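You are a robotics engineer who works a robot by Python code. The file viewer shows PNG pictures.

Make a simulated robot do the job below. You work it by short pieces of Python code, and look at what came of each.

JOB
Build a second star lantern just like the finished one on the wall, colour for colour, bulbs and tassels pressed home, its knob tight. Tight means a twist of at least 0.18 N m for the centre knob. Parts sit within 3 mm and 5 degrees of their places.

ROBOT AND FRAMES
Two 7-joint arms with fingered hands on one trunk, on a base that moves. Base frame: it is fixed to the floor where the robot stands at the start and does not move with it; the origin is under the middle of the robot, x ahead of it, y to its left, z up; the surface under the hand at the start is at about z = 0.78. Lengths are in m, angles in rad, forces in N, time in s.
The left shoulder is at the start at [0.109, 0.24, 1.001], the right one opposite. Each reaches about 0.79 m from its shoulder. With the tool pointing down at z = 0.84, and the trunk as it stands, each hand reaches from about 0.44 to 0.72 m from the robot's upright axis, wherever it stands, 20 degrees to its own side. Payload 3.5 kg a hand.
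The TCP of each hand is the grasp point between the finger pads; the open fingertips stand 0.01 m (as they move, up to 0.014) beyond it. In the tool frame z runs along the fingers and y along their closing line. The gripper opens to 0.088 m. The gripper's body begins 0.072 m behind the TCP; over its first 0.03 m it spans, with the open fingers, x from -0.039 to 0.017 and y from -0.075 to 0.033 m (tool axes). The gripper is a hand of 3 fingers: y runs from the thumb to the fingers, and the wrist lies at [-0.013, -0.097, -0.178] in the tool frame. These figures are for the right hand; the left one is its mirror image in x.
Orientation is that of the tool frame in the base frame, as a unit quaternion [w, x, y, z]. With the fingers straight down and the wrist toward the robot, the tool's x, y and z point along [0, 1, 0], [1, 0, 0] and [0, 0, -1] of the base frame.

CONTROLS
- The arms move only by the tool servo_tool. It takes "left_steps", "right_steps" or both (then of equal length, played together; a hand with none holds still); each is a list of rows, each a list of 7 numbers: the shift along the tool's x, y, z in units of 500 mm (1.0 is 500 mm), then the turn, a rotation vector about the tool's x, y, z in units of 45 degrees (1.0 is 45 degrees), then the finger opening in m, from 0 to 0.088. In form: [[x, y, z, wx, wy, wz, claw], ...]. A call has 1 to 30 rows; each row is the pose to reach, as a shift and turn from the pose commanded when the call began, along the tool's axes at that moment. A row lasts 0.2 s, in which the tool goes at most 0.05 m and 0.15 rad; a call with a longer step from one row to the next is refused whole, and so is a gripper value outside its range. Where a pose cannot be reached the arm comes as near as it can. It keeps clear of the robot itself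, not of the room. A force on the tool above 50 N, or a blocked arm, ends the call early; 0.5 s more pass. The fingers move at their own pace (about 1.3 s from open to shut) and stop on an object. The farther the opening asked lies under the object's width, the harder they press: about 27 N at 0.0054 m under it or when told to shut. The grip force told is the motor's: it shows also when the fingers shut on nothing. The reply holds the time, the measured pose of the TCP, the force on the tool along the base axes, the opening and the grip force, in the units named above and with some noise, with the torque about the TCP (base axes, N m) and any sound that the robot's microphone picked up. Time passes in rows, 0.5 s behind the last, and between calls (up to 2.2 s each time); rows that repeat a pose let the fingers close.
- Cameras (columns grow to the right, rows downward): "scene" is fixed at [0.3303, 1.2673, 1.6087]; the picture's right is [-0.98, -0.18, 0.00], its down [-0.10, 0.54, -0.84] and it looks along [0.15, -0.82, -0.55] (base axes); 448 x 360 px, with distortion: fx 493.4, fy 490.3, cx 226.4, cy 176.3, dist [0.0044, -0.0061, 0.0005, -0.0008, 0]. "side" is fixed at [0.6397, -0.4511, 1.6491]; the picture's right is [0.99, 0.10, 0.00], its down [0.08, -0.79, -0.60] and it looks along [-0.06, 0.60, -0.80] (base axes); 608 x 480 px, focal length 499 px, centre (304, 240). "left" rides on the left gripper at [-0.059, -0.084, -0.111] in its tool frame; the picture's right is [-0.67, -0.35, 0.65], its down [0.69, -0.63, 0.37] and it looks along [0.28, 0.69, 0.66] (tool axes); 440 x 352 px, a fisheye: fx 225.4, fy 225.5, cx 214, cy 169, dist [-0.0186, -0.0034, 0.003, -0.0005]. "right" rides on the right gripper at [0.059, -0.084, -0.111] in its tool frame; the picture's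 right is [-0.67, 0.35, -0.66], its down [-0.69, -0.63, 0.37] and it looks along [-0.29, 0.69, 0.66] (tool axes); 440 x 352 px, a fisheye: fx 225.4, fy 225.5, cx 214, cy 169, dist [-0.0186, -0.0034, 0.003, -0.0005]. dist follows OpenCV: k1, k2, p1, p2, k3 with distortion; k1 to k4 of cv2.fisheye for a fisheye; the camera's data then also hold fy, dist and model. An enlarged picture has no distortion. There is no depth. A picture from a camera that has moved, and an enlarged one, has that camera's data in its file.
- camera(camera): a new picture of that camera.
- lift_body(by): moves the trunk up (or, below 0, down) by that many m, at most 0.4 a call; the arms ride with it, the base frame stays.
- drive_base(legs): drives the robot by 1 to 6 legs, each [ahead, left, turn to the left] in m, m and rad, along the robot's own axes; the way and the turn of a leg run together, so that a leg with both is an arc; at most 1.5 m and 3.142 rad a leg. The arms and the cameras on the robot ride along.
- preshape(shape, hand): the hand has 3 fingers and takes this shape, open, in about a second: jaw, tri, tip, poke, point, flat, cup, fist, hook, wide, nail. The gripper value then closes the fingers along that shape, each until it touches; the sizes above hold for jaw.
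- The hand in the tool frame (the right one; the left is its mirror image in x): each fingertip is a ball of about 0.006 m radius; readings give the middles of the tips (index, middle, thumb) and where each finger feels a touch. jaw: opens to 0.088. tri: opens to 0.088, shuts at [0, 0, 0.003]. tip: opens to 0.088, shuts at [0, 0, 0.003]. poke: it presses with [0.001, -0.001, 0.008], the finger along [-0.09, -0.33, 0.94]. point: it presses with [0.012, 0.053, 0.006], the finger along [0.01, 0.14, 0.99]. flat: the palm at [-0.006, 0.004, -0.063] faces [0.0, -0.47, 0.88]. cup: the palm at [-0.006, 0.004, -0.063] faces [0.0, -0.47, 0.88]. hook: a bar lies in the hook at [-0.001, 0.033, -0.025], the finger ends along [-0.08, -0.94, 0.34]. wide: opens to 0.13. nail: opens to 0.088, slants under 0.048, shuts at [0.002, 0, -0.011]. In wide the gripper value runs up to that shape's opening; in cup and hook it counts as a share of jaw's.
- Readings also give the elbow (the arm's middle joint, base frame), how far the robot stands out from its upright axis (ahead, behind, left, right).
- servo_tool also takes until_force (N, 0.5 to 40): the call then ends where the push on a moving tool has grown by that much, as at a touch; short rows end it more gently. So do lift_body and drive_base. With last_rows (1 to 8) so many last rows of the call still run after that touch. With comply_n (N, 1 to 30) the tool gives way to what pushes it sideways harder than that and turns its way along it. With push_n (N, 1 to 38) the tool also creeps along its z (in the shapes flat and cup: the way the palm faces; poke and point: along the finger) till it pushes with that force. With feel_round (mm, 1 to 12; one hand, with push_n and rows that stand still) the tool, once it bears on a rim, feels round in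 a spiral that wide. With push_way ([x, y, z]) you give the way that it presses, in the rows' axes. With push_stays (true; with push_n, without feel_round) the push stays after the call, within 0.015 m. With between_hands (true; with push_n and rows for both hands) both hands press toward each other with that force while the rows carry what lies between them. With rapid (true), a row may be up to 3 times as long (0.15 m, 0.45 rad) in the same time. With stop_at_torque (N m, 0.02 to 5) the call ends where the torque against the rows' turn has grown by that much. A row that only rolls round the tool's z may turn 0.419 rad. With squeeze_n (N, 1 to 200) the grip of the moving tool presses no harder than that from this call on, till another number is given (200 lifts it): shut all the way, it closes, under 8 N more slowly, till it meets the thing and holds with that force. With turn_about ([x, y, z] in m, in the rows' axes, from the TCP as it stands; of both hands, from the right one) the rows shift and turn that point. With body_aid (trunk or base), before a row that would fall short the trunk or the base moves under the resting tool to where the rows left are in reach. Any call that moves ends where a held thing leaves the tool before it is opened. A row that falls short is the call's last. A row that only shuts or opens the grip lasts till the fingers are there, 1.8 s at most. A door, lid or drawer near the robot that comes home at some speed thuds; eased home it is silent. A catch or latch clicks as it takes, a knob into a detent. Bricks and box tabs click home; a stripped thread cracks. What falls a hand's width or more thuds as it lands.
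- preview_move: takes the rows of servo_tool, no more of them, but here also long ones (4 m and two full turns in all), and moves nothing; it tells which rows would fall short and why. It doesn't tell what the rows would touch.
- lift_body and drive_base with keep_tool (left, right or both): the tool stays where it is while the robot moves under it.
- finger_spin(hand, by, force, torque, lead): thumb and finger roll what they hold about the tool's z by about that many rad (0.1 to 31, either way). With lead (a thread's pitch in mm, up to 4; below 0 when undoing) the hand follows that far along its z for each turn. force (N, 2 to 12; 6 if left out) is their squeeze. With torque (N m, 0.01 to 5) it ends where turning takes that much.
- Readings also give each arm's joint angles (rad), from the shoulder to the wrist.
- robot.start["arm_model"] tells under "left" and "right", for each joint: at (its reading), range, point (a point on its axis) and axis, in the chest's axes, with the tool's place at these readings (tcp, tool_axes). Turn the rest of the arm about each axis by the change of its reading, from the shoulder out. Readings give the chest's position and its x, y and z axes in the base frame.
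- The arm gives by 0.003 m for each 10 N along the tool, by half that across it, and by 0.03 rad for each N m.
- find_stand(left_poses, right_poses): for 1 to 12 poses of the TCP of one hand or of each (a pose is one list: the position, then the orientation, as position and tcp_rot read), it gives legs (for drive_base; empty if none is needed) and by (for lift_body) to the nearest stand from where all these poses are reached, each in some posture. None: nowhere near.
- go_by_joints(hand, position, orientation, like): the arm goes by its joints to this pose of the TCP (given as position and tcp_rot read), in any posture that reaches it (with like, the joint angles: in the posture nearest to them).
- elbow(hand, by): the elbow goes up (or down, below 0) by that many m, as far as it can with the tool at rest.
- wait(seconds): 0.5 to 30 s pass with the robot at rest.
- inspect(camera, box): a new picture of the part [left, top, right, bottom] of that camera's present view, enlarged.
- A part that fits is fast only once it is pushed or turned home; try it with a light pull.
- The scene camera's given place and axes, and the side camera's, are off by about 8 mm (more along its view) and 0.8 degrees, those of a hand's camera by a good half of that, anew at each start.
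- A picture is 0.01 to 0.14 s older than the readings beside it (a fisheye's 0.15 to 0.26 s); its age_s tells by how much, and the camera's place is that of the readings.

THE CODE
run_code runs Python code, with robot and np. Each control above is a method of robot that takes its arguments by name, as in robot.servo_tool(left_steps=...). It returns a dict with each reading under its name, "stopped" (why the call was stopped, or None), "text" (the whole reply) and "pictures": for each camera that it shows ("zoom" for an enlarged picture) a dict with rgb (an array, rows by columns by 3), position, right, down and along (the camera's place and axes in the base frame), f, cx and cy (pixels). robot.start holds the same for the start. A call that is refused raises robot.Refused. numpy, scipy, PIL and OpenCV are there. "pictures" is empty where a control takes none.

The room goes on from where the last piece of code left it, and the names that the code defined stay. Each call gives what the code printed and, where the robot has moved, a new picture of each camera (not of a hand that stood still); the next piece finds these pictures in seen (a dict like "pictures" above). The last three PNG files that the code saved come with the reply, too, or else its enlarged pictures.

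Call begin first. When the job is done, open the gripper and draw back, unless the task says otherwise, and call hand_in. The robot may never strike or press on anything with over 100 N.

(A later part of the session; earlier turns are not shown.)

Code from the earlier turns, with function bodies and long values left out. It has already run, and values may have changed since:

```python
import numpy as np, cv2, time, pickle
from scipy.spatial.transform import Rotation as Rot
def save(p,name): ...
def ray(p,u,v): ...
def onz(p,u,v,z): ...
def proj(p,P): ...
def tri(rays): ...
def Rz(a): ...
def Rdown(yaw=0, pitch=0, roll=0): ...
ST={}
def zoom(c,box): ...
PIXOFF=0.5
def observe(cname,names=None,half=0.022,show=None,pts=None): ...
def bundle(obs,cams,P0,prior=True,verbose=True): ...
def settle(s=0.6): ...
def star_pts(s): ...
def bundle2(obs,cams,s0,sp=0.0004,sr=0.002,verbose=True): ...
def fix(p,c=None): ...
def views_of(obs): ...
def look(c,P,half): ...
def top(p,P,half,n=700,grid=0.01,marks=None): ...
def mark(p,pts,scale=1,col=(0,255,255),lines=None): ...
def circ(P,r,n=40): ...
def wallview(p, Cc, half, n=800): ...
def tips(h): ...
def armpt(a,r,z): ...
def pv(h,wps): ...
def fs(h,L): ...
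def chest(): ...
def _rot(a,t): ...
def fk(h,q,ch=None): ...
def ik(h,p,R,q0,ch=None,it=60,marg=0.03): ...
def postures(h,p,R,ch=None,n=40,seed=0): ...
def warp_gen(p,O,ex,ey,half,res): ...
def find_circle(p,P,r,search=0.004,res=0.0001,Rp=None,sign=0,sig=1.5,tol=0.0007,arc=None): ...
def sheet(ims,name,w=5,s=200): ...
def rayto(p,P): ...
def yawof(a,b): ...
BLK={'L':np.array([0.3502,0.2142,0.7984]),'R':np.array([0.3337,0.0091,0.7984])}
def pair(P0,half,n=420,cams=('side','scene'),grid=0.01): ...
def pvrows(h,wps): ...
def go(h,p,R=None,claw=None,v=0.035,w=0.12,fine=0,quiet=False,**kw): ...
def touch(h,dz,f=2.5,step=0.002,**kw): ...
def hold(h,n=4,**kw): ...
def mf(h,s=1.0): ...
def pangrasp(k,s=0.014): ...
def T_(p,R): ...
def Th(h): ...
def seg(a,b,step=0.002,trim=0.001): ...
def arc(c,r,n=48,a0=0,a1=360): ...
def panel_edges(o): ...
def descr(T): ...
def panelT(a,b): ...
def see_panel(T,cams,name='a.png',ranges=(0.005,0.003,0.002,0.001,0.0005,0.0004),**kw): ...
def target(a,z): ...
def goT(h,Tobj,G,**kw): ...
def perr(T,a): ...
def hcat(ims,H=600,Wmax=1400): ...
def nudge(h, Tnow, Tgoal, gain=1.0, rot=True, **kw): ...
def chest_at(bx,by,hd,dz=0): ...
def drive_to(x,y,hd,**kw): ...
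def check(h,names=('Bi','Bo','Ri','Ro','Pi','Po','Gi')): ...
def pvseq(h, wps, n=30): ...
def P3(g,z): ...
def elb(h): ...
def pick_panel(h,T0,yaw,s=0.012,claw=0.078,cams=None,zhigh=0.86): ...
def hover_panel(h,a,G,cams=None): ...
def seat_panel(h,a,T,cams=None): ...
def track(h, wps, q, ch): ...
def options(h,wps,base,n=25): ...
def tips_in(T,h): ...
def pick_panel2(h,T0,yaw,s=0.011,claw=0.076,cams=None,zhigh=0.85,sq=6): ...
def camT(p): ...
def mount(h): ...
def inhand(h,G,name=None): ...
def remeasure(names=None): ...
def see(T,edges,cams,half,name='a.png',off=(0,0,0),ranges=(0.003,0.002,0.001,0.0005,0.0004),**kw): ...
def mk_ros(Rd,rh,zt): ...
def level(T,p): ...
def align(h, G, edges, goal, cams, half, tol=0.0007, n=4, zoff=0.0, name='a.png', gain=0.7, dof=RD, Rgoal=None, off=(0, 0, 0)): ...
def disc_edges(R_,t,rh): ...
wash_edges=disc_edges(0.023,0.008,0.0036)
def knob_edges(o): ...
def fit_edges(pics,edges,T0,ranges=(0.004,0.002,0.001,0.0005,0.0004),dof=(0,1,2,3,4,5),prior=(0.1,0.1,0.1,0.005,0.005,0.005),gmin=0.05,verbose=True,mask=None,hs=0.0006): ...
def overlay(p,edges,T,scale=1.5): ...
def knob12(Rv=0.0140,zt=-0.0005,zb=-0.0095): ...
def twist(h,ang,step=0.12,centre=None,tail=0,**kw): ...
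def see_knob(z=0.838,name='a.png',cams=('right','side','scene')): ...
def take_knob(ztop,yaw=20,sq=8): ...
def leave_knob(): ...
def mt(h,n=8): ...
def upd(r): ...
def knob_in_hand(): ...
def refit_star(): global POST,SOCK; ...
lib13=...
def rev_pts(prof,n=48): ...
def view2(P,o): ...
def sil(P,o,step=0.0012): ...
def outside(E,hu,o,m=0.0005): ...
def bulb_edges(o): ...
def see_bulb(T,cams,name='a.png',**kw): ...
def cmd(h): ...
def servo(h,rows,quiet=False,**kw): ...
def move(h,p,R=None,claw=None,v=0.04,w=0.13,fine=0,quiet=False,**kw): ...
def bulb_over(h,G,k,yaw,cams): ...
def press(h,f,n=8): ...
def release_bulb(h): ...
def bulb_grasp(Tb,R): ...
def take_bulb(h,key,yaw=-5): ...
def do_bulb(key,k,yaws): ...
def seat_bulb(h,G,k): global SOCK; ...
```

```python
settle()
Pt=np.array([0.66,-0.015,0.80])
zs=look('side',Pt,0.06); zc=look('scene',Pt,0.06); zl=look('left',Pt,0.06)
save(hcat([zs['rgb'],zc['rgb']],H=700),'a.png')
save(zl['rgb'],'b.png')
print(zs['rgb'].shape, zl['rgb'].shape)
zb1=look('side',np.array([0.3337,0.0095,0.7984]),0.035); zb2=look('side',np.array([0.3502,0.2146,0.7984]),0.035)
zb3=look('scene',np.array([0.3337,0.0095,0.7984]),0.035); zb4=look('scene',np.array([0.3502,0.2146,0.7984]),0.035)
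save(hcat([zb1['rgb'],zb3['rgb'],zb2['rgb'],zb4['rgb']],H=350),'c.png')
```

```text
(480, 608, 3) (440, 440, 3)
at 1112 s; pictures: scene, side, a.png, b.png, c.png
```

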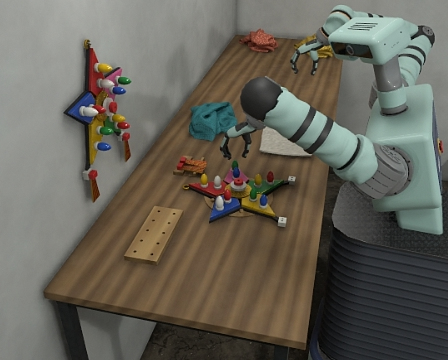

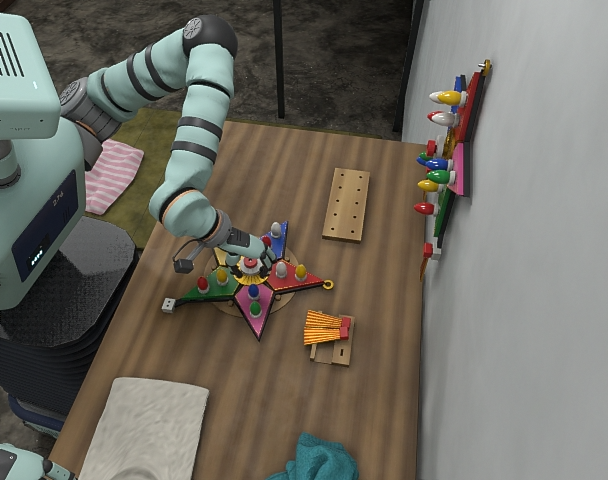

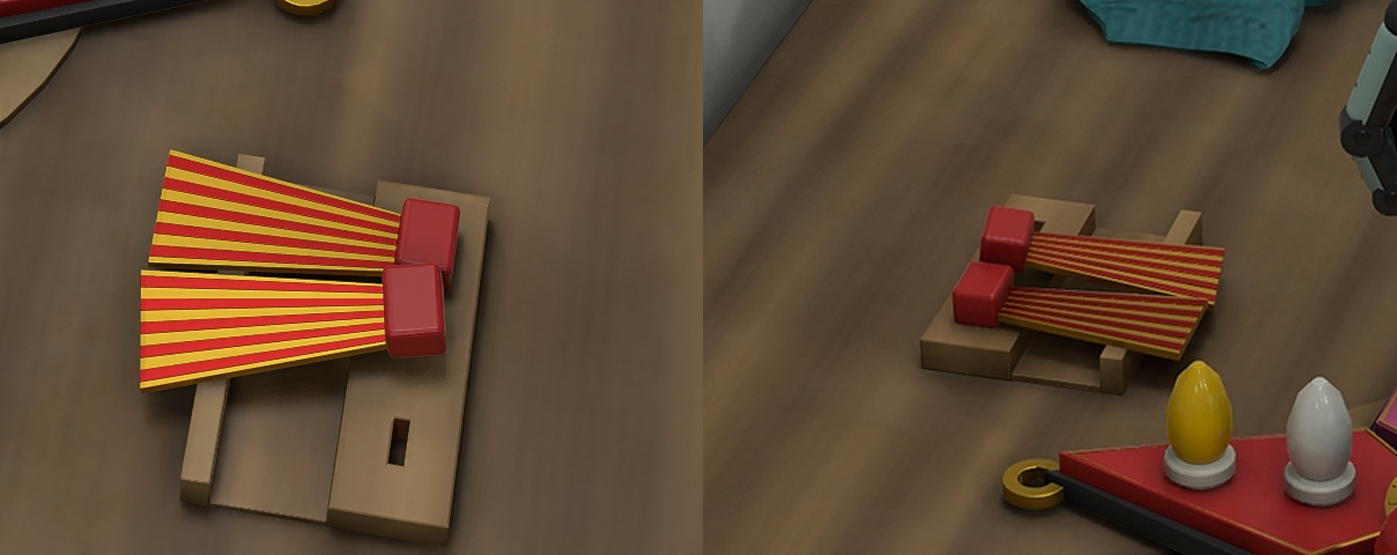

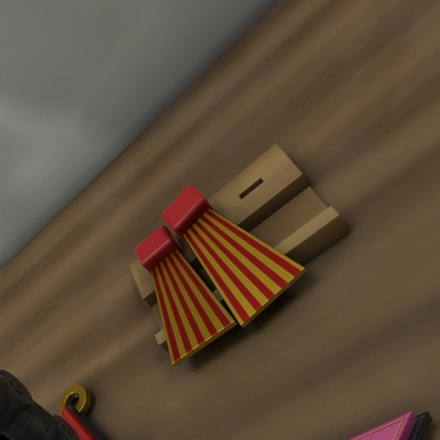

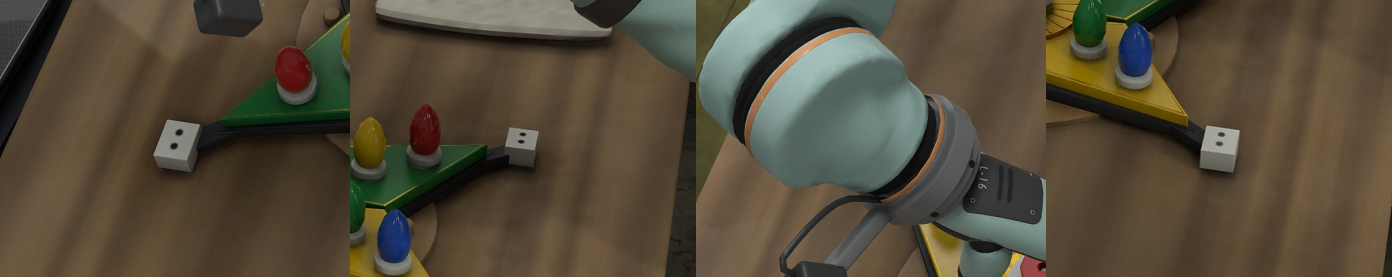

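```python
Pt=np.array([0.65,-0.015,0.80])
zs=look('side',Pt,0.045); zc=look('scene',Pt,0.045)
print(zs['rgb'].shape,zc['rgb'].shape, zs['f'], zc['f'])
def up2(p,s=2):
    return cv2.resize(p['rgb'],None,fx=s,fy=s,interpolation=cv2.INTER_CUBIC)
save(up2(zs),'a.png'); save(up2(zc,3),'b.png')
```

```text
(480, 608, 3) (358, 448, 3) 2946.4 2877.8
at 1112 s; pictures: a.png, b.png
```

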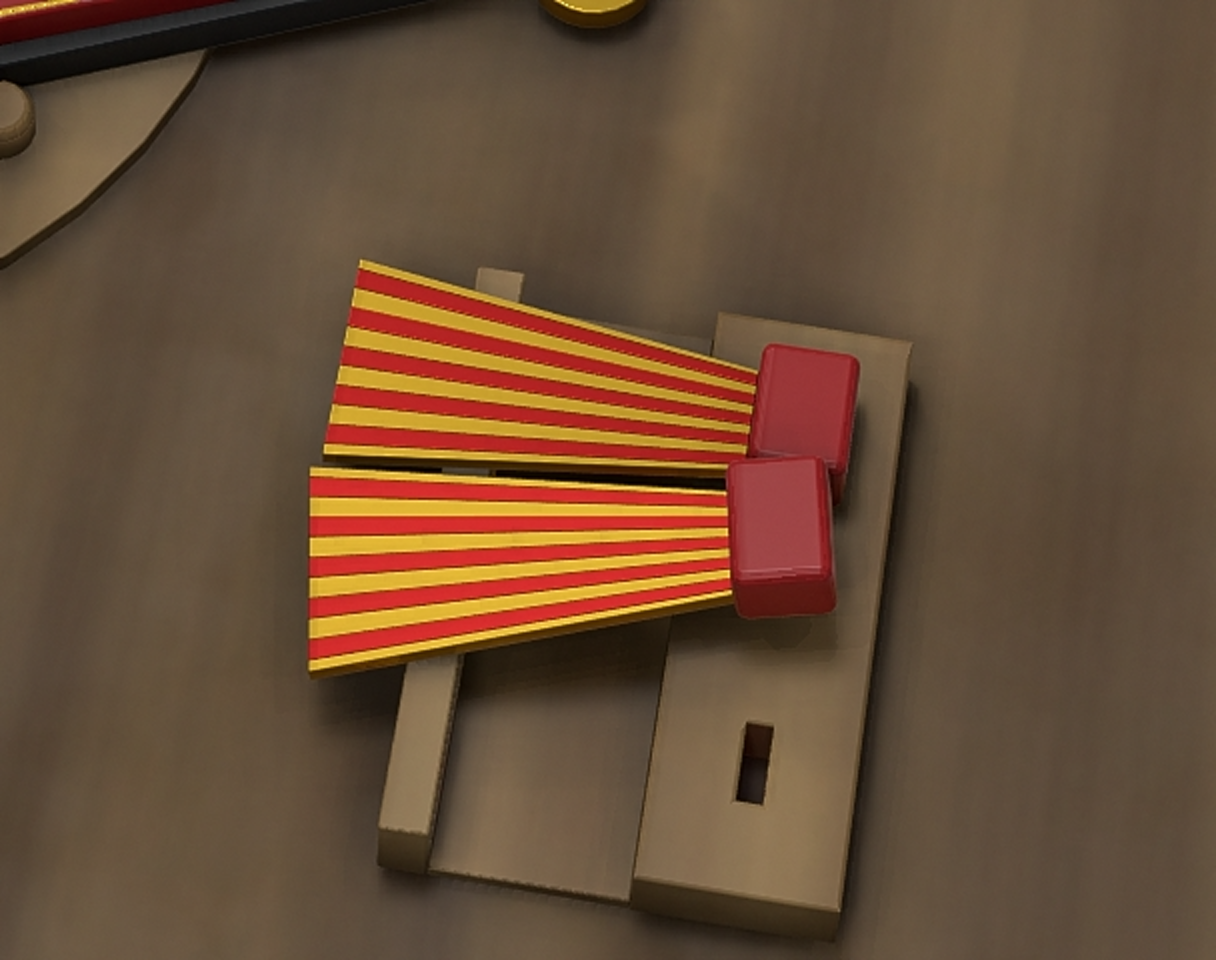

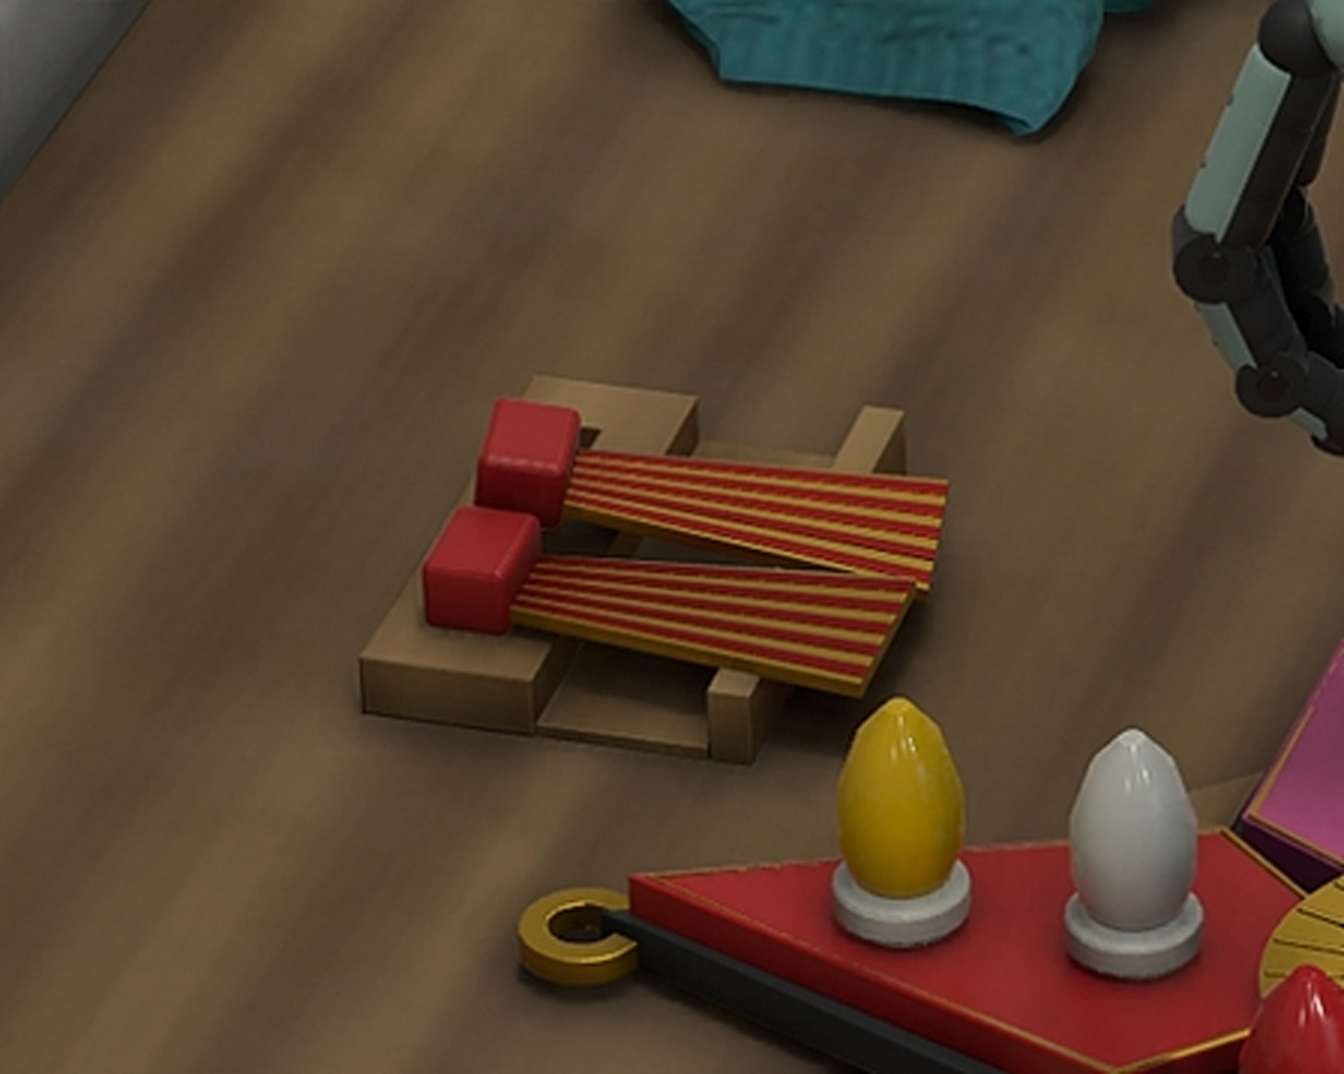

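```python
import inspect as _i
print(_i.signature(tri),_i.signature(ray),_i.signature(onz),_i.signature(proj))
def tri2(a,b):
    A=np.zeros((3,3));B=np.zeros(3);L=[]
    for p,(u,v) in (a,b):
        d=ray(p,u,v); 
        if isinstance(d,tuple): d=d[1]
        d=np.array(d,float); d/=np.linalg.norm(d); o=np.array(p['position'],float)
        M=np.eye(3)-np.outer(d,d); A+=M; B+=M@o; L.append((o,M))
    X=np.linalg.solve(A,B)
    return X, [round(1000*np.linalg.norm(M@(X-o)),2) for o,M in L]
def t2(s,c): 
    return tri2((zs,(s[0]/2-.25,s[1]/2-.25)),(zc,(c[0]/3-.333,c[1]/3-.333)))
TP={}
for n,s,c in [('1e+',(361,260),(863,684)),('1e-',(324,453),(916,582)),('1r+',(757,372),(513,608)),('1r-',(746,464),(538,557)),
  ('1h-+',(763,343),(505,575)),('1h++',(860,355),(424,568)),('1h+-',(849,463),(457,505)),('1h--',(750,452),(540,512)),
  ('2e+',(311,467),(930,590)),('2e-',(309,672),(948,480)),('2r+',(728,490),(565,505)),('2r-',(733,592),(580,450)),
  ('2h-+',(726,462),(565,470)),('2h++',(822,456),(480,460)),('2h+-',(833,572),(497,398)),('2h--',(735,582),(582,408)),
  ('hold++',(912,343),(361,659)),('hold-+',(720,313),(533,680)),('hold+-',(840,910),(535,376)),('hold--',(635,878),(698,397)),('rail-+',(478,268),(755,674)),('rail++',(524,273),(716,670))]:
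    X,e=t2(s,c); TP[n]=X; print(n,np.round(X,4),e)
```

```text
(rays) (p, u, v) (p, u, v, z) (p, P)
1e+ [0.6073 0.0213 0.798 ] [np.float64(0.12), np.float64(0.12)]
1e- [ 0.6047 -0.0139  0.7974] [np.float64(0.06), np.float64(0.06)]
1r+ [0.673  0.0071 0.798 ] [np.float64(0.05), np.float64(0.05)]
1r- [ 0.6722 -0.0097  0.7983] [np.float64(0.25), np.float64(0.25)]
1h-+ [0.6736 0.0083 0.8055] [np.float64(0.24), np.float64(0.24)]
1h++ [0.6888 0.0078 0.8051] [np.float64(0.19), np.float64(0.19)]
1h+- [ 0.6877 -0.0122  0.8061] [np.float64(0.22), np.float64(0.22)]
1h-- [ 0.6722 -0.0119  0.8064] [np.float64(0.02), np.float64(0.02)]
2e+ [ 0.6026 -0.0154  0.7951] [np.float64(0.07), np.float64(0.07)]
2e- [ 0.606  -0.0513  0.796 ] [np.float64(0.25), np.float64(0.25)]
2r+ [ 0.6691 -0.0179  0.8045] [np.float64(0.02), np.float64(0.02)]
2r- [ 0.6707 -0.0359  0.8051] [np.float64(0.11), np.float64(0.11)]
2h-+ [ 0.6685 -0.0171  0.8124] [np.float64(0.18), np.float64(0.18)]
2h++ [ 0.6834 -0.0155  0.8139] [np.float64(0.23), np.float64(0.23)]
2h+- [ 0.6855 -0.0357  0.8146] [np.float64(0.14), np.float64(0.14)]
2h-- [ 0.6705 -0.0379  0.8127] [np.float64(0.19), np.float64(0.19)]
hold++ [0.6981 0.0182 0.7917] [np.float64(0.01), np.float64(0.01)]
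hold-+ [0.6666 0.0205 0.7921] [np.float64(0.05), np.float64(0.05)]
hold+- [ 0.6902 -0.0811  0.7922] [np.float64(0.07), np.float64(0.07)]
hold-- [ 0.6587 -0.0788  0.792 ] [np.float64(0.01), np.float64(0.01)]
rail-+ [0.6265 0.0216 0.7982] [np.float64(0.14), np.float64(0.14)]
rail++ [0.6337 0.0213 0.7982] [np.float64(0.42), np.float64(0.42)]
at 1112 s; pictures: none, as the robot has not moved
```

```python
e=seg((0,0,0),(0.01,0,0)); print(type(e), [np.shape(x) for x in e] if isinstance(e,(tuple,list)) else np.shape(e))
pe=panel_edges(np.eye(4),np.array([0,0,1.0])) if False else None
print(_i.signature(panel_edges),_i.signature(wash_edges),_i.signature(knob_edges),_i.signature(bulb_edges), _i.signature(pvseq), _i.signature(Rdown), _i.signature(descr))
import dis
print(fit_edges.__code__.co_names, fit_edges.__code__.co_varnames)
for k in ['lib10','lib12','lib13','lib14','lib15','lib9']:
    print(k,type(globals()[k]), len(globals()[k]) if isinstance(globals()[k],str) else '')
```

```text
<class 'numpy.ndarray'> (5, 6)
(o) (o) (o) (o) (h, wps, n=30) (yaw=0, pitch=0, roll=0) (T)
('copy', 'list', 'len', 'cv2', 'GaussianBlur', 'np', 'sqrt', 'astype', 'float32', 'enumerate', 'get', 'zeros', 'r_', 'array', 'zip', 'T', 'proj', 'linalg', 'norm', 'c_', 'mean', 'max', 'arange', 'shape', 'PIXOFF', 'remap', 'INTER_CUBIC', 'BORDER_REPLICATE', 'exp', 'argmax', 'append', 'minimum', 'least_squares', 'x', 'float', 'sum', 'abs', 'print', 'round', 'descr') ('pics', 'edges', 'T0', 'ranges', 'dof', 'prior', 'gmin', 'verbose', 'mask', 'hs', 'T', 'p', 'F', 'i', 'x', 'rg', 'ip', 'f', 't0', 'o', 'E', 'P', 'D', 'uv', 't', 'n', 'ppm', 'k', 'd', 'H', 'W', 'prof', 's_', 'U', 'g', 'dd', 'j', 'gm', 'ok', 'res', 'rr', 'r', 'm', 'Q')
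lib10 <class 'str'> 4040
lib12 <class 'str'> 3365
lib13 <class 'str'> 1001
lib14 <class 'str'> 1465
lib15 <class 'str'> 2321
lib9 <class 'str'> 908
at 1112 s; pictures: none, as the robot has not moved
```

```python
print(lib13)
a=np.radians(-4.4); ex=np.array([np.cos(a),np.sin(a),0]); ey=np.array([-np.sin(a),np.cos(a),0])
O=np.array([0.6806,-0.002,0.792])
def prof(p,O,ex,ey,xs,ys,z):
    Pp=np.array([[O+ex*x+ey*y+[0,0,z] for y in ys] for x in xs]); uv=proj(p,Pp.reshape(-1,3)).reshape(len(xs),len(ys),2)-PIXOFF
    return cv2.remap(p['rgb'].astype(np.float32),uv[...,0].astype(np.float32),uv[...,1].astype(np.float32),cv2.INTER_CUBIC)
ys=np.arange(-0.022,0.022,0.00005)
for x in (-0.07,-0.045,-0.02):
    pr=prof(zs,O,ex,ey,[x-0.0004,x,x+0.0004],ys,0.006).mean(0)
    g=np.linalg.norm(pr[6:]-pr[:-6],axis=1); yy=ys[3:-3]
    from scipy.signal import find_peaks
    pk,_=find_peaks(g,height=25,distance=8)
    print(x,np.round(yy[pk]*1000,2))
xs=np.arange(-0.08,0.012,0.00005)
for y in (0.0036,-0.0036,0.0):
    pr=prof(zs,O,ex,ey,xs,[y],0.006)[:,0]
    g=np.linalg.norm(pr[6:]-pr[:-6],axis=1); pk,_=find_peaks(g,height=20,distance=8); print('y',y,np.round(xs[3:-3][pk]*1000,2))
```

```text
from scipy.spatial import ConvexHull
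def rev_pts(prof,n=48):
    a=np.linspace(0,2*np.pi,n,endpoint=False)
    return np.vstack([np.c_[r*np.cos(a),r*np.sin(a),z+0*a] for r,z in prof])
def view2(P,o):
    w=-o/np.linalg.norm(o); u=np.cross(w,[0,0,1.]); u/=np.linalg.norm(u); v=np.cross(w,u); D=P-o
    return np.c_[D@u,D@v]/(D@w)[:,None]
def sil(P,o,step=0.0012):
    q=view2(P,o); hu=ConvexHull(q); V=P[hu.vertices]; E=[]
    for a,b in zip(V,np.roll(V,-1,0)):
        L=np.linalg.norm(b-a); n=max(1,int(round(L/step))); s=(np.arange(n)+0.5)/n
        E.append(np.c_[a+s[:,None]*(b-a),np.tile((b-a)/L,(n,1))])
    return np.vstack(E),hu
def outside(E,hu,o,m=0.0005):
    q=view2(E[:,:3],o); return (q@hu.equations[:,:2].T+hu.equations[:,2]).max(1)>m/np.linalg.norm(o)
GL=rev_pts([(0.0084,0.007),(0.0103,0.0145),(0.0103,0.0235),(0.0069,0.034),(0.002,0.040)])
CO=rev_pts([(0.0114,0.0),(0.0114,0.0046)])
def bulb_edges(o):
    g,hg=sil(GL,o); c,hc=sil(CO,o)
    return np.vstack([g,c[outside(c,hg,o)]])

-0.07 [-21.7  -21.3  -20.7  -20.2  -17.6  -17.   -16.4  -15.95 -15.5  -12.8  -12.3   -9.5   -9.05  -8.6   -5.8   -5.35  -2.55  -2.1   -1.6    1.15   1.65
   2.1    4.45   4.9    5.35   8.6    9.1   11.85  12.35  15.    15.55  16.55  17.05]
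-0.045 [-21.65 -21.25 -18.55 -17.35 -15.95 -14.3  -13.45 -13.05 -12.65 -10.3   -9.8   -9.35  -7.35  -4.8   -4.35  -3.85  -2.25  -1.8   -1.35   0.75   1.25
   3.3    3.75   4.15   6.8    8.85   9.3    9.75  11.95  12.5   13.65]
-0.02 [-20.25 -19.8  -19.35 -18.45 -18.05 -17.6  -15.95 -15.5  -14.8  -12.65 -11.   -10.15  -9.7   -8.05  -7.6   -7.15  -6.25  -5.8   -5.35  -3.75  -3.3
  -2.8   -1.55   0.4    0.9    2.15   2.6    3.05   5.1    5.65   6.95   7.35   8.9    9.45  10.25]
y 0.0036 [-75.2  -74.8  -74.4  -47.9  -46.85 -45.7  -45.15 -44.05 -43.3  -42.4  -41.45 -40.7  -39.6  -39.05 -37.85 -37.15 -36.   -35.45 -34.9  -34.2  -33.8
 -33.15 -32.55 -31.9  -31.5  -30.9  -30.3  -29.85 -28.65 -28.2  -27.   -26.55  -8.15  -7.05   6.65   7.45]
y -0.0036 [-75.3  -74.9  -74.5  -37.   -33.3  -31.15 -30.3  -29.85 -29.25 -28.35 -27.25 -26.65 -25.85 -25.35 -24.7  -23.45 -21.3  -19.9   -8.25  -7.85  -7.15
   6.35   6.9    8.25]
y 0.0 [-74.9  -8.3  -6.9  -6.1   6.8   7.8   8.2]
at 1112 s; pictures: none, as the robot has not moved
```

```python
lib16='''
def rbox(hx,hy,z0,z1,r,n=5):
    P=[]
    A=np.linspace(0,np.pi/2,n)
    for sx in(-1,1):
        for sy in(-1,1):
            for sz,zc in((-1,z0+r),(1,z1-r)):
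                for a in A:
                    for b in A:
                        P.append([sx*(hx-r+r*np.cos(a)*np.cos(b)),sy*(hy-r+r*np.sin(a)*np.cos(b)),zc+sz*r*np.sin(b)])
    return np.unique(np.round(P,6),axis=0)
HEAD=rbox(0.008,0.011,0,0.014,0.0015,3)
TAILP=np.array([[x,s*w,z] for x,w in((-0.008,0.009),(-0.075,0.018)) for s in(-1,1) for z in(0.003,0.006)])
def mk_tas(stripes=True):
    def f(o):
        h,hh=sil(HEAD,o,0.001); _,ht=sil(TAILP,o,0.01); zt=0.006; zb=0.003; E=[]
        h=h[np.r_[np.linalg.norm(np.diff(h[:,:3],axis=0),axis=1),1]>0.0004]
        h=h[(h[:,2]>0.0075)|outside(h,ht,o,0.0008)]
        for s in(-1,1):
            a=np.array([-0.009,s*0.00913]); b=np.array([-0.075,s*0.018]); n=np.array([0.133,s*0.991]); v=n@(o[:2]-a)/np.linalg.norm(o)
            z=zb if v>0.05 else zt
            E.append(seg([*a,z],[*b,z],0.002,0.001))
        v=-(o[0]+0.075)/np.linalg.norm(o); z=zb if v>0.05 else zt
        E.append(seg([-0.075,-0.018,z],[-0.075,0.018,z],0.001,0.001))
        if stripes:
            for fr in(-0.7,-0.5,-0.3,-0.1,0.1,0.3,0.5,0.7):
                E.append(seg([-0.025,fr*0.01128,zt],[-0.075,fr*0.018,zt],0.005,0.002))
        E=np.vstack(E); E=E[outside(E,hh,o,0.001)]
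        return np.vstack([h,E])
    return f
tas0=mk_tas(False); tas1=mk_tas(True)
def see_tas(T,cams,name='a.png',coarse=(0.002,0.001,0.0005),half=0.05,**kw):
    c=T[:3,3]-0.03*T[:3,0]+0.005*T[:3,2]; pics=[look(k,c,half) for k in cams]
    if coarse: T,_=fit_edges(pics,tas0,T,ranges=coarse,verbose=False,**kw)
    T,Q=fit_edges(pics,tas1,T,ranges=(0.0005,0.0004),**kw)
    if name: save(hcat([overlay(p,tas1,T) for p in pics]),name)
    return T
'''
exec(lib16)
TA1=T_(np.array([0.6806,-0.0022,0.792]),Rz(-4.4))
TA2=T_(np.array([0.679,-0.0264,0.7995]),Rz(5.3)@Rot.from_rotvec([0,-np.radians(8),0]).as_matrix())
TA1=see_tas(TA1,['side','scene'],'a.png',coarse=(0.001,0.0005))
TA2=see_tas(TA2,['side','scene'],'b.png',coarse=(0.001,0.0005))
print(TA1.round(4),TA2.round(4))
```

```text
fit inliers [0.82 0.84] p [ 0.6806 -0.0027  0.7919] yaw -4.79 tilt(x,y of z-axis deg) [0.16 0.25] camoff []
  fit inliers [0.85 0.59] p [ 0.6789 -0.0265  0.7999] yaw 5.26 tilt(x,y of z-axis deg) [-7.97 -0.23] camoff []
[[ 0.9965  0.0835  0.0028  0.6806]
 [-0.0835  0.9965  0.0044 -0.0027]
 [-0.0024 -0.0046  1.      0.7919]
 [ 0.      0.      0.      1.    ]] [[ 0.9862 -0.0904 -0.139   0.6789]
 [ 0.0907  0.9959 -0.004  -0.0265]
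 [ 0.1388 -0.0087  0.9903  0.7999]
 [ 0.      0.      0.      1.    ]]
at 1112 s; pictures: a.png, b.png
```

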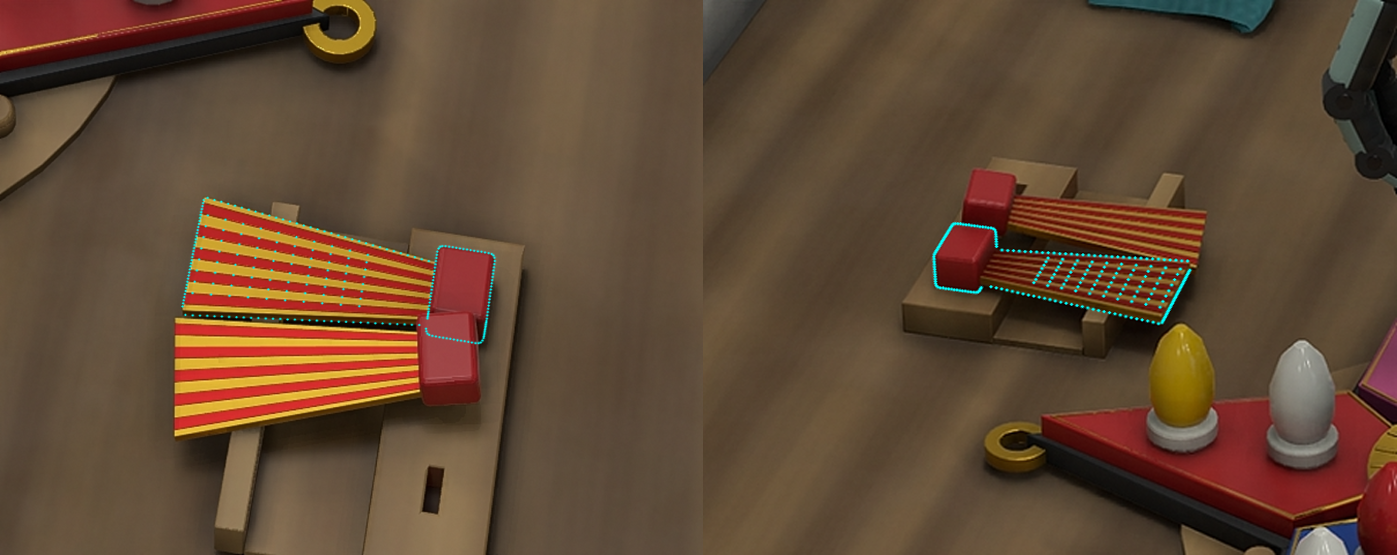

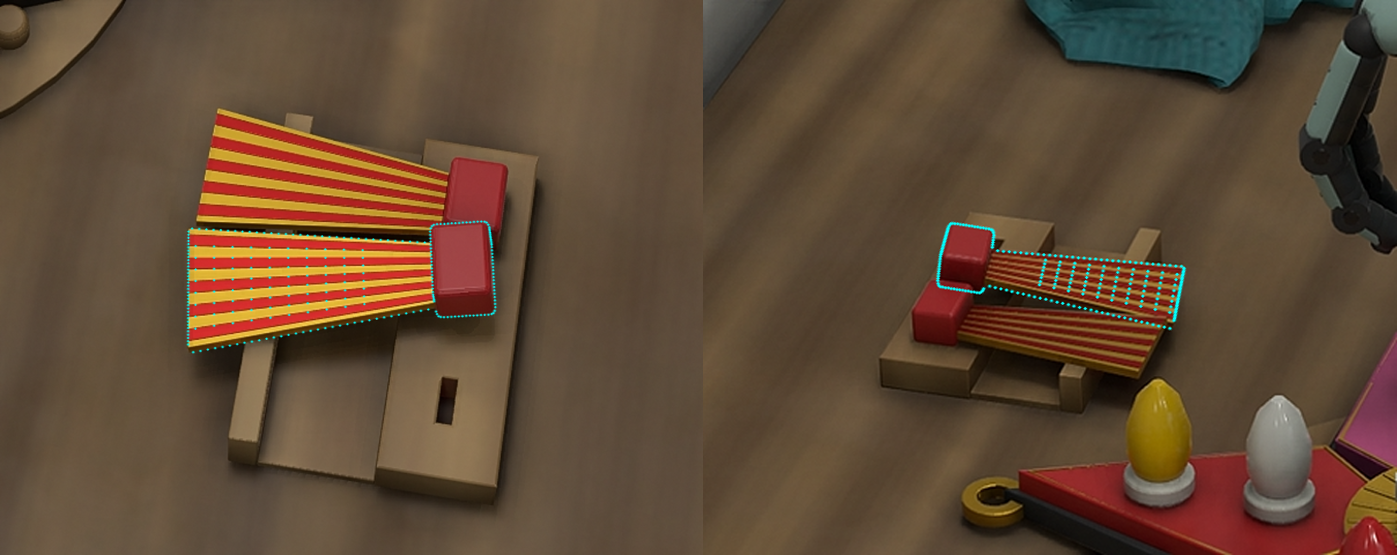

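```python
def tas_R(T,yaw):   # tool orientation for a grip with closing line at 'yaw' in the tassel frame
    return T[:3,:3]@Rdown(yaw)
g2=TA2[:3,3]+TA2[:3,2]*0.015
for h in ('left',):
    for yw in (0,-180,180):
        try: print(h,yw,pvseq(h,[(P3(g2,0.885),tas_R(TA2,yw)),(g2,tas_R(TA2,yw))]))
        except Exception as e: print(e)
g1=TA1[:3,3]+TA1[:3,2]*0.011
print(pvseq('left',[(P3(g1,0.885),tas_R(TA1,-90)),(g1,tas_R(TA1,-90))]))
print(BLK)
for k,b in BLK.items():
    for yw in (0,-90):
        print(k,yw,pvseq('left',[(P3(b,0.885),Rdown(yw-4.6)),(P3(b,0.81),Rdown(yw-4.6))]))
print({k:v for k,v in ST.items() if 'base' in k or 'chest' in k or 'trunk' in k or 'body' in k})
```

```text
left 0 (6 rows) every row is in reach
left -180 (13 rows) left hand would fall short: row 5, 6, 7, 8, 9, 10, 11, 12, 13 (row 5: joint 5, 7 at its end (1 is at the shoulder); short by 0.014 m and 0.227 rad; no clear posture reaches the last pose from here; it does with the base 0.2 m ahead and 0.0 to the left; with body_aid the robot looks for a place from which the rows are in reach)
left 180 (13 rows) left hand would fall short: row 5, 6, 7, 8, 9, 10, 11, 12, 13 (row 5: joint 5, 7 at its end (1 is at the shoulder); short by 0.014 m and 0.227 rad; no clear posture reaches the last pose from here; it does with the base 0.2 m ahead and 0.0 to the left; with body_aid the robot looks for a place from which the rows are in reach)
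(9 rows) every row is in reach
{'L': array([0.3502, 0.2146, 0.7984]), 'R': array([0.3337, 0.0095, 0.7984])}
L 0 (6 rows) left hand would fall short: row 3, 4, 5, 6 (row 3: joint 1, 4 at its end (1 is at the shoulder); short by 0.048 m and 0.052 rad; the last pose is in reach with the trunk moved by 0.15 m; with body_aid the robot looks for a place from which the rows are in reach)
L -90 (9 rows) left hand would fall short: row 5, 6, 8, 9 (row 5: joint 4, 6 at its end (1 is at the shoulder); short by 0.033 m and 0.244 rad; another posture of the arm reaches the last pose; with body_aid the robot looks for a place from which the rows are in reach)
R 0 (5 rows) every row is in reach
R -90 (9 rows) every row is in reach
{'trunk travel left (down, up)': [-0.1, 0.355], 'chest position': [0.0535, 0.078, 1.0102], 'chest axes': [[0.9296, -0.1708, -0.3267], [0.1812, 0.9835, 0.0013], [0.3211, -0.0604, 0.9451]]}
at 1112 s; pictures: scene, side
```

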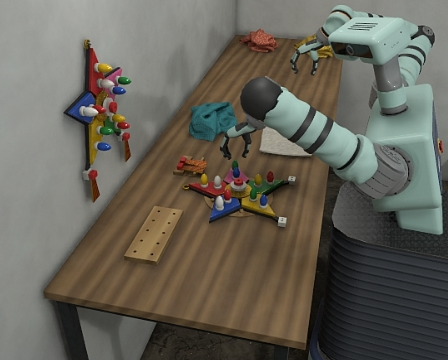

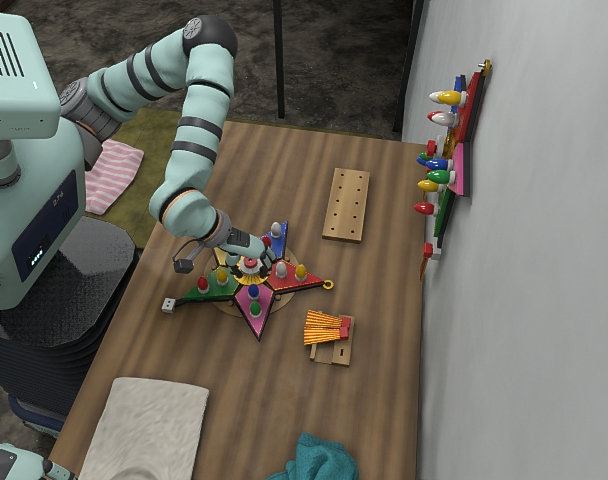

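```python
h='left'
R2=tas_R(TA2,0)
go(h,P3(g2,0.885),R2,claw=0.030,quiet=False); elb(h); settle()
Z={}
for k,b in BLK.items():
    for c in ('side','scene'):
        Z[k,c]=look(c,b-[0,0,0.006],0.03)
def crop(p,P,half,s):
    uv=proj(p,np.array([P]))[0]; ppm=p['f']/((P-p['position'])@np.array(p['along'])); n=int(half*ppm)
    u,v=int(uv[0]),int(uv[1]); im=p['rgb'][max(0,v-n):v+n,max(0,u-n):u+n]
    return cv2.resize(im,(s,s),interpolation=cv2.INTER_CUBIC)
save(np.hstack([crop(Z['R',c],BLK['R']-[0,0,0.006],0.03,690) for c in ('side','scene')]),'a.png')
save(np.hstack([crop(Z['L',c],BLK['L']-[0,0,0.006],0.03,690) for c in ('side','scene')]),'b.png')
```

```text
left p [ 0.6776 -0.0273  0.883 ] yaw 5.3 z [ 0.128  0.005 -0.992] F [-0.4, -0.1, 0.1] T [-0.01, 0.01, 0.0] w 0.0301 g 0.2 stop: None
  elbow [0.4365, 0.2379, 1.1044] q [2.178, 0.539, -1.721, 1.239, 1.618, -1.464, 2.002]
at 1115 s; pictures: scene, left, side, a.png, b.png
```

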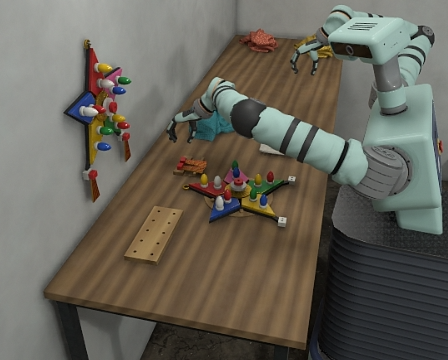

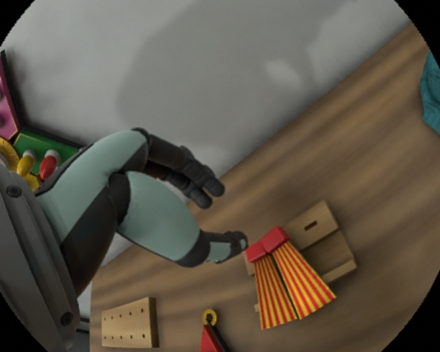

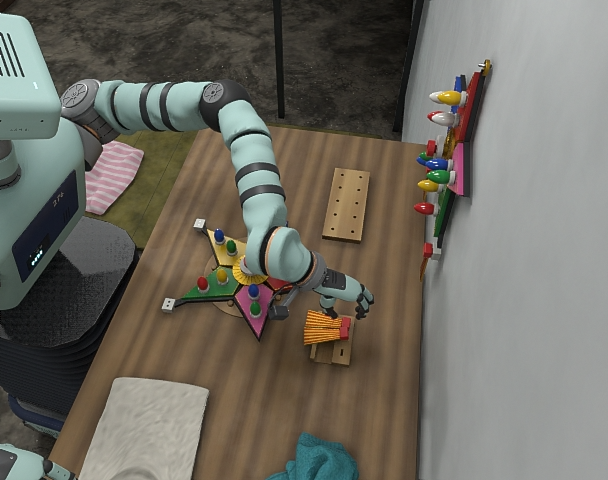

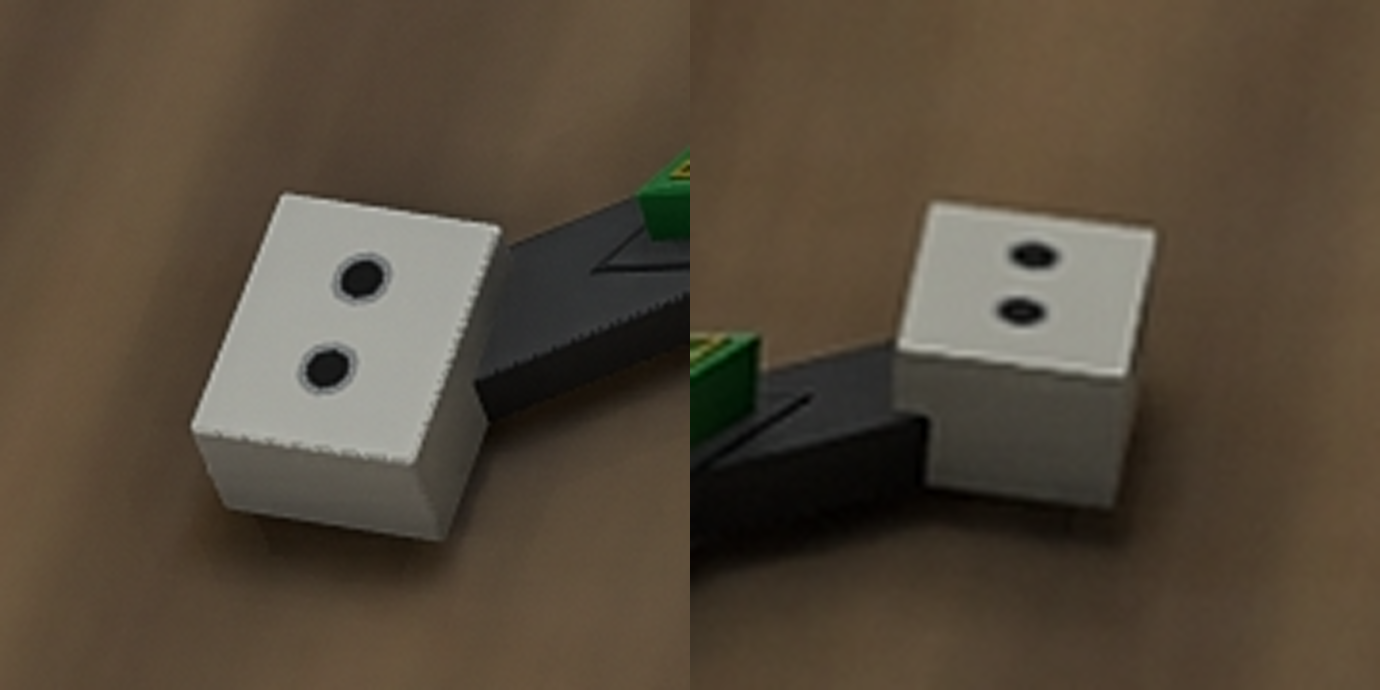

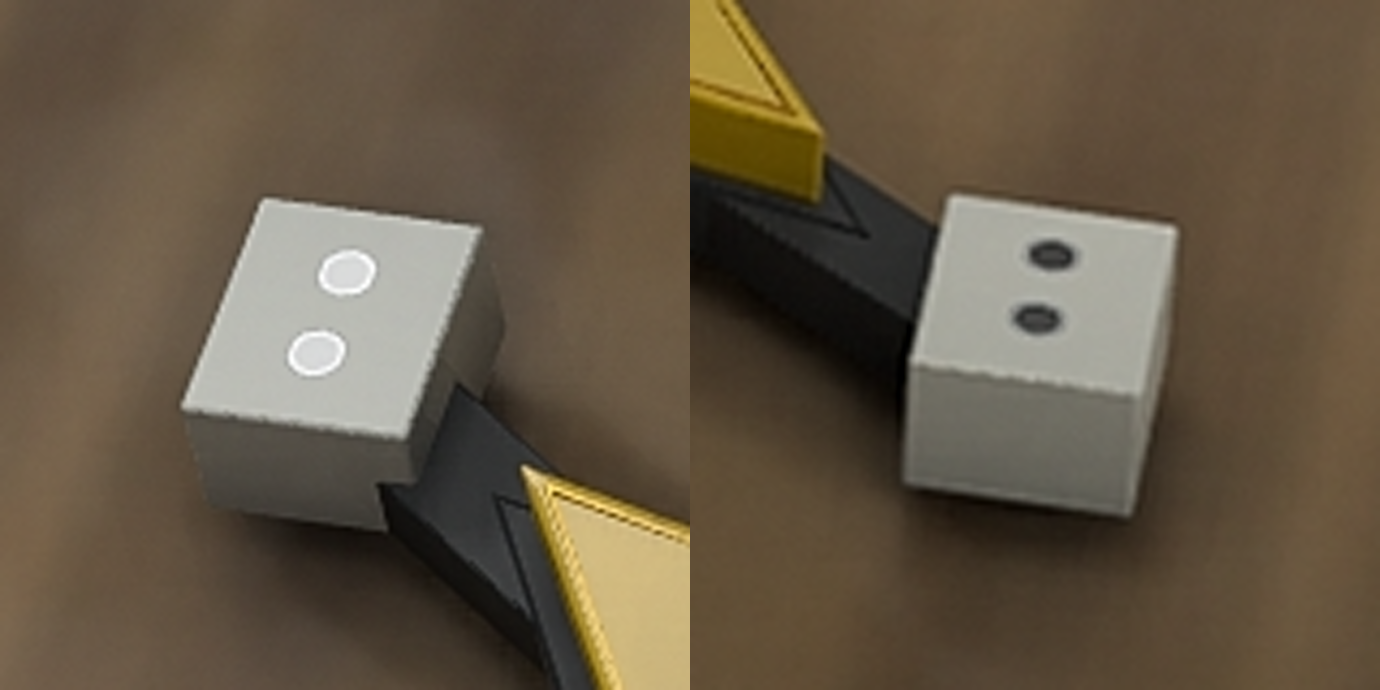

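```python
def mk_blk(hx=0.010,hy=0.012,H=0.014,bottom=False):
    def f(o):
        E=[arc([0,s*0.0045,0],0.0018,16) for s in(-1,1)]
        V=np.array([[hx,hy],[-hx,hy],[-hx,-hy],[hx,-hy]])
        for i in range(4):
            a,b=V[i],V[(i+1)%4]; n=(a+b)/np.linalg.norm(a+b); s=n@(o[:2]-a)/np.linalg.norm(o)
            E.append(seg([*a,0],[*b,0],0.001,0.001))
            if bottom and s>0.3: E.append(seg([*a,-H],[*b,-H],0.001,0.001))
        return np.vstack(E)
    return f
TB={}
for k,b in BLK.items():
    pics=[Z[k,'side'],Z[k,'scene']]
    for hx,hy in ((0.010,0.012),(0.0098,0.0118)):
        T,Q=fit_edges(pics,mk_blk(hx,hy),T_(b,Rz(-4.6)),ranges=(0.002,0.001,0.0005,0.0004),dof=(2,3,4,5))
    TB[k]=T
    # bottom edge height from the scene picture
    for c,p in zip(('side','scene'),pics):
        s=-1 if c=='side' else 1
        zsx=np.arange(-0.022,-0.006,0.00005)
        Pp=np.array([[T[:3,3]+T[:3,0]*x+T[:3,1]*s*0.012+[0,0,z] for z in zsx] for x in np.linspace(-0.007,0.003,8)])
        uv=proj(p,Pp.reshape(-1,3)).reshape(8,len(zsx),2)-PIXOFF
        pr=cv2.remap(p['rgb'].astype(np.float32),uv[...,0].astype(np.float32),uv[...,1].astype(np.float32),cv2.INTER_CUBIC).mean(0)
        g=np.linalg.norm(pr[8:]-pr[:-8],axis=1); print(k,c,'bottom z',T[2,3]+zsx[4:-4][g.argmax()])
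save(hcat([overlay(Z[k,c],mk_blk(0.0098,0.0118,bottom=True),TB[k]) for k in 'RL' for c in ('side','scene')]),'a.png')
d=TB['L'][:3,3]-TB['R'][:3,3]; print('heading from blocks',np.degrees(np.arctan2(d[1],d[0]))-90,np.linalg.norm(d))
zz=look('scene',np.array([0.48,0.10,0.80]),0.16); save(cv2.resize(zz['rgb'],None,fx=2.5,fy=2.5,interpolation=cv2.INTER_CUBIC),'b.png')
```

```text
fit inliers [0.82 0.75] p [0.3502 0.2136 0.7977] yaw -4.13 tilt(x,y of z-axis deg) [0. 0.] camoff []
  fit inliers [0.81 0.48] p [0.3502 0.2135 0.7978] yaw -4.06 tilt(x,y of z-axis deg) [0. 0.] camoff []
L side bottom z 0.7844937031366133
L scene bottom z 0.7843437031366133
  fit inliers [0.94 0.79] p [0.3351 0.0083 0.7978] yaw -4.01 tilt(x,y of z-axis deg) [0. 0.] camoff []
  fit inliers [0.97 0.8 ] p [0.335  0.0083 0.7978] yaw -4.11 tilt(x,y of z-axis deg) [0. 0.] camoff []
R side bottom z 0.7843338929969753
R scene bottom z 0.7843338929969753
heading from blocks -4.240857641112669 0.20572875664392176
at 1115 s; pictures: a.png, b.png
```

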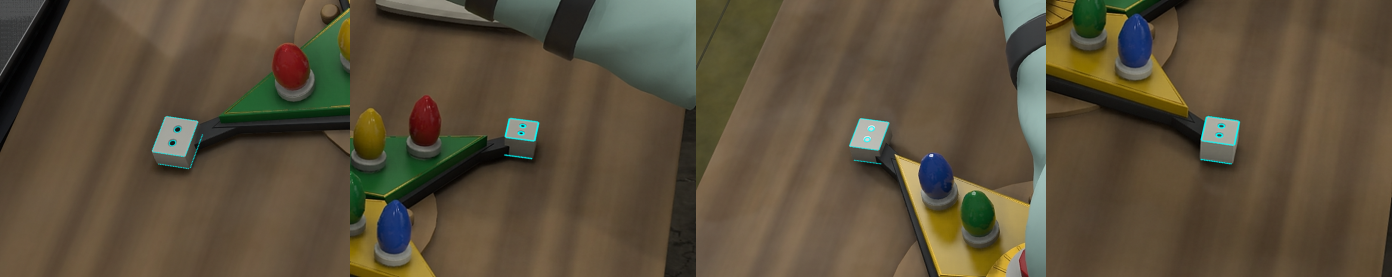

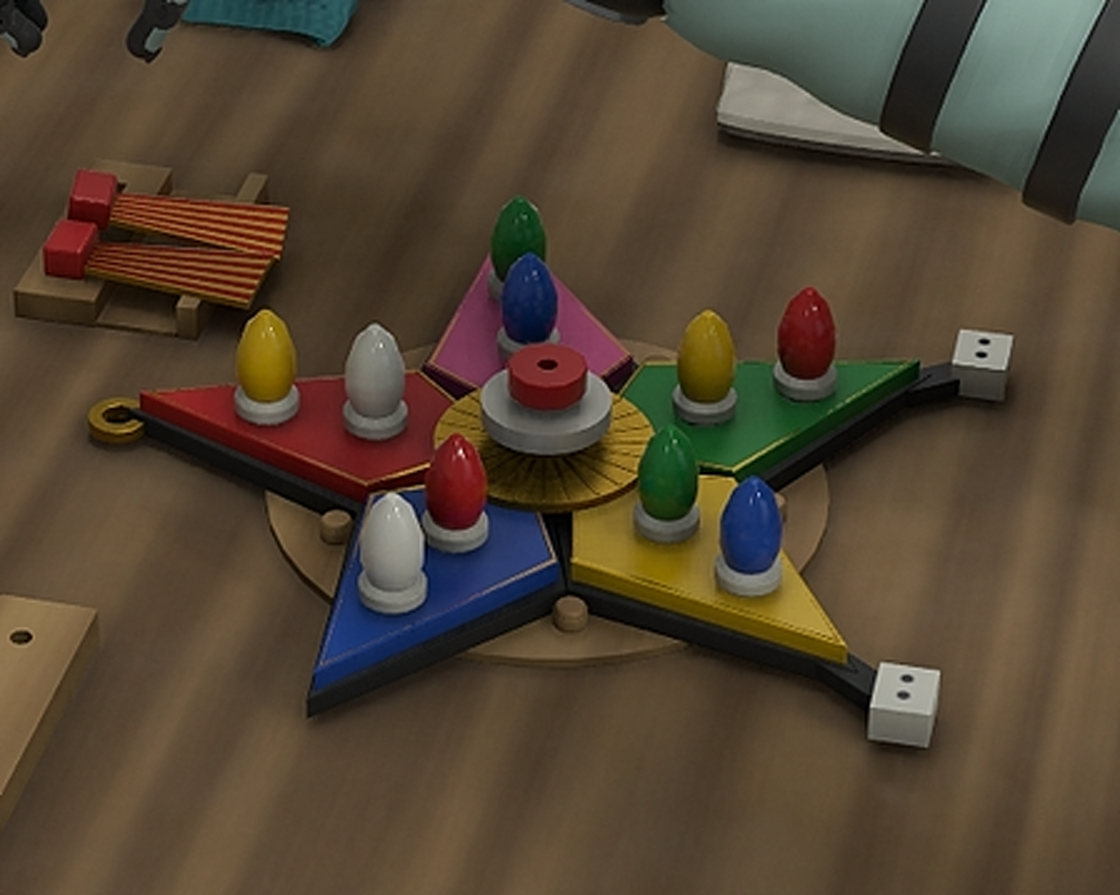

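```python
for k in TB: TB[k][:3,:3]=Rz(-4.2)
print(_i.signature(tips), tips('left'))
print({k:v for k,v in ST.items() if k.startswith('left')})
g2=TA2[:3,3]+TA2[:3,2]*0.0143-R2@np.array([0.0015,0,0])
go(h,g2+TA2[:3,2]*0.012,R2,claw=0.025,v=0.015); hold(h,3,quiet=True); settle()
print(tips_in(TA2,h))
Pz=TA2[:3,3]+[0,0,0.015]
ps=[look(c,Pz,0.035) for c in ('left','side','scene')]
tp=tips(h)
save(hcat([mark(p,tp,1) for p in ps]),'a.png')
```

```text
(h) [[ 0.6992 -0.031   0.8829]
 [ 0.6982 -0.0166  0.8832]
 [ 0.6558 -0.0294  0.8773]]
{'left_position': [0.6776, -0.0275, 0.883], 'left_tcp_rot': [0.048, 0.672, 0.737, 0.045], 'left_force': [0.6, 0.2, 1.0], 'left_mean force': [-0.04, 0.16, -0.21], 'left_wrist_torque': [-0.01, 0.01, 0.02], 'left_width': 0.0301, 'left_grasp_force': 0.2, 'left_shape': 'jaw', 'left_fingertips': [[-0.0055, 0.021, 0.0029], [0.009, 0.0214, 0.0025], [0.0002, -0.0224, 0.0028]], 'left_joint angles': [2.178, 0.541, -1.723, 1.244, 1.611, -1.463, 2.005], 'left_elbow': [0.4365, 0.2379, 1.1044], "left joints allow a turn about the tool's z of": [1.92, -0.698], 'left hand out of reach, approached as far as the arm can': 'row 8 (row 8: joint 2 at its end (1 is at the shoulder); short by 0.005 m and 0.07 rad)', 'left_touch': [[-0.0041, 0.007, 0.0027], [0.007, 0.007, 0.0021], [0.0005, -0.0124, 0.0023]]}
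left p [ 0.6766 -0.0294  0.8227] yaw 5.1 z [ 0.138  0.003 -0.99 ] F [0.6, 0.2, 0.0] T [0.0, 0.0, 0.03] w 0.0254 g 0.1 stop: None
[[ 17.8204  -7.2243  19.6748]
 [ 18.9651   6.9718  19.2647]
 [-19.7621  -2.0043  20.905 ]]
at 1117 s; pictures: scene, left, side, a.png
```

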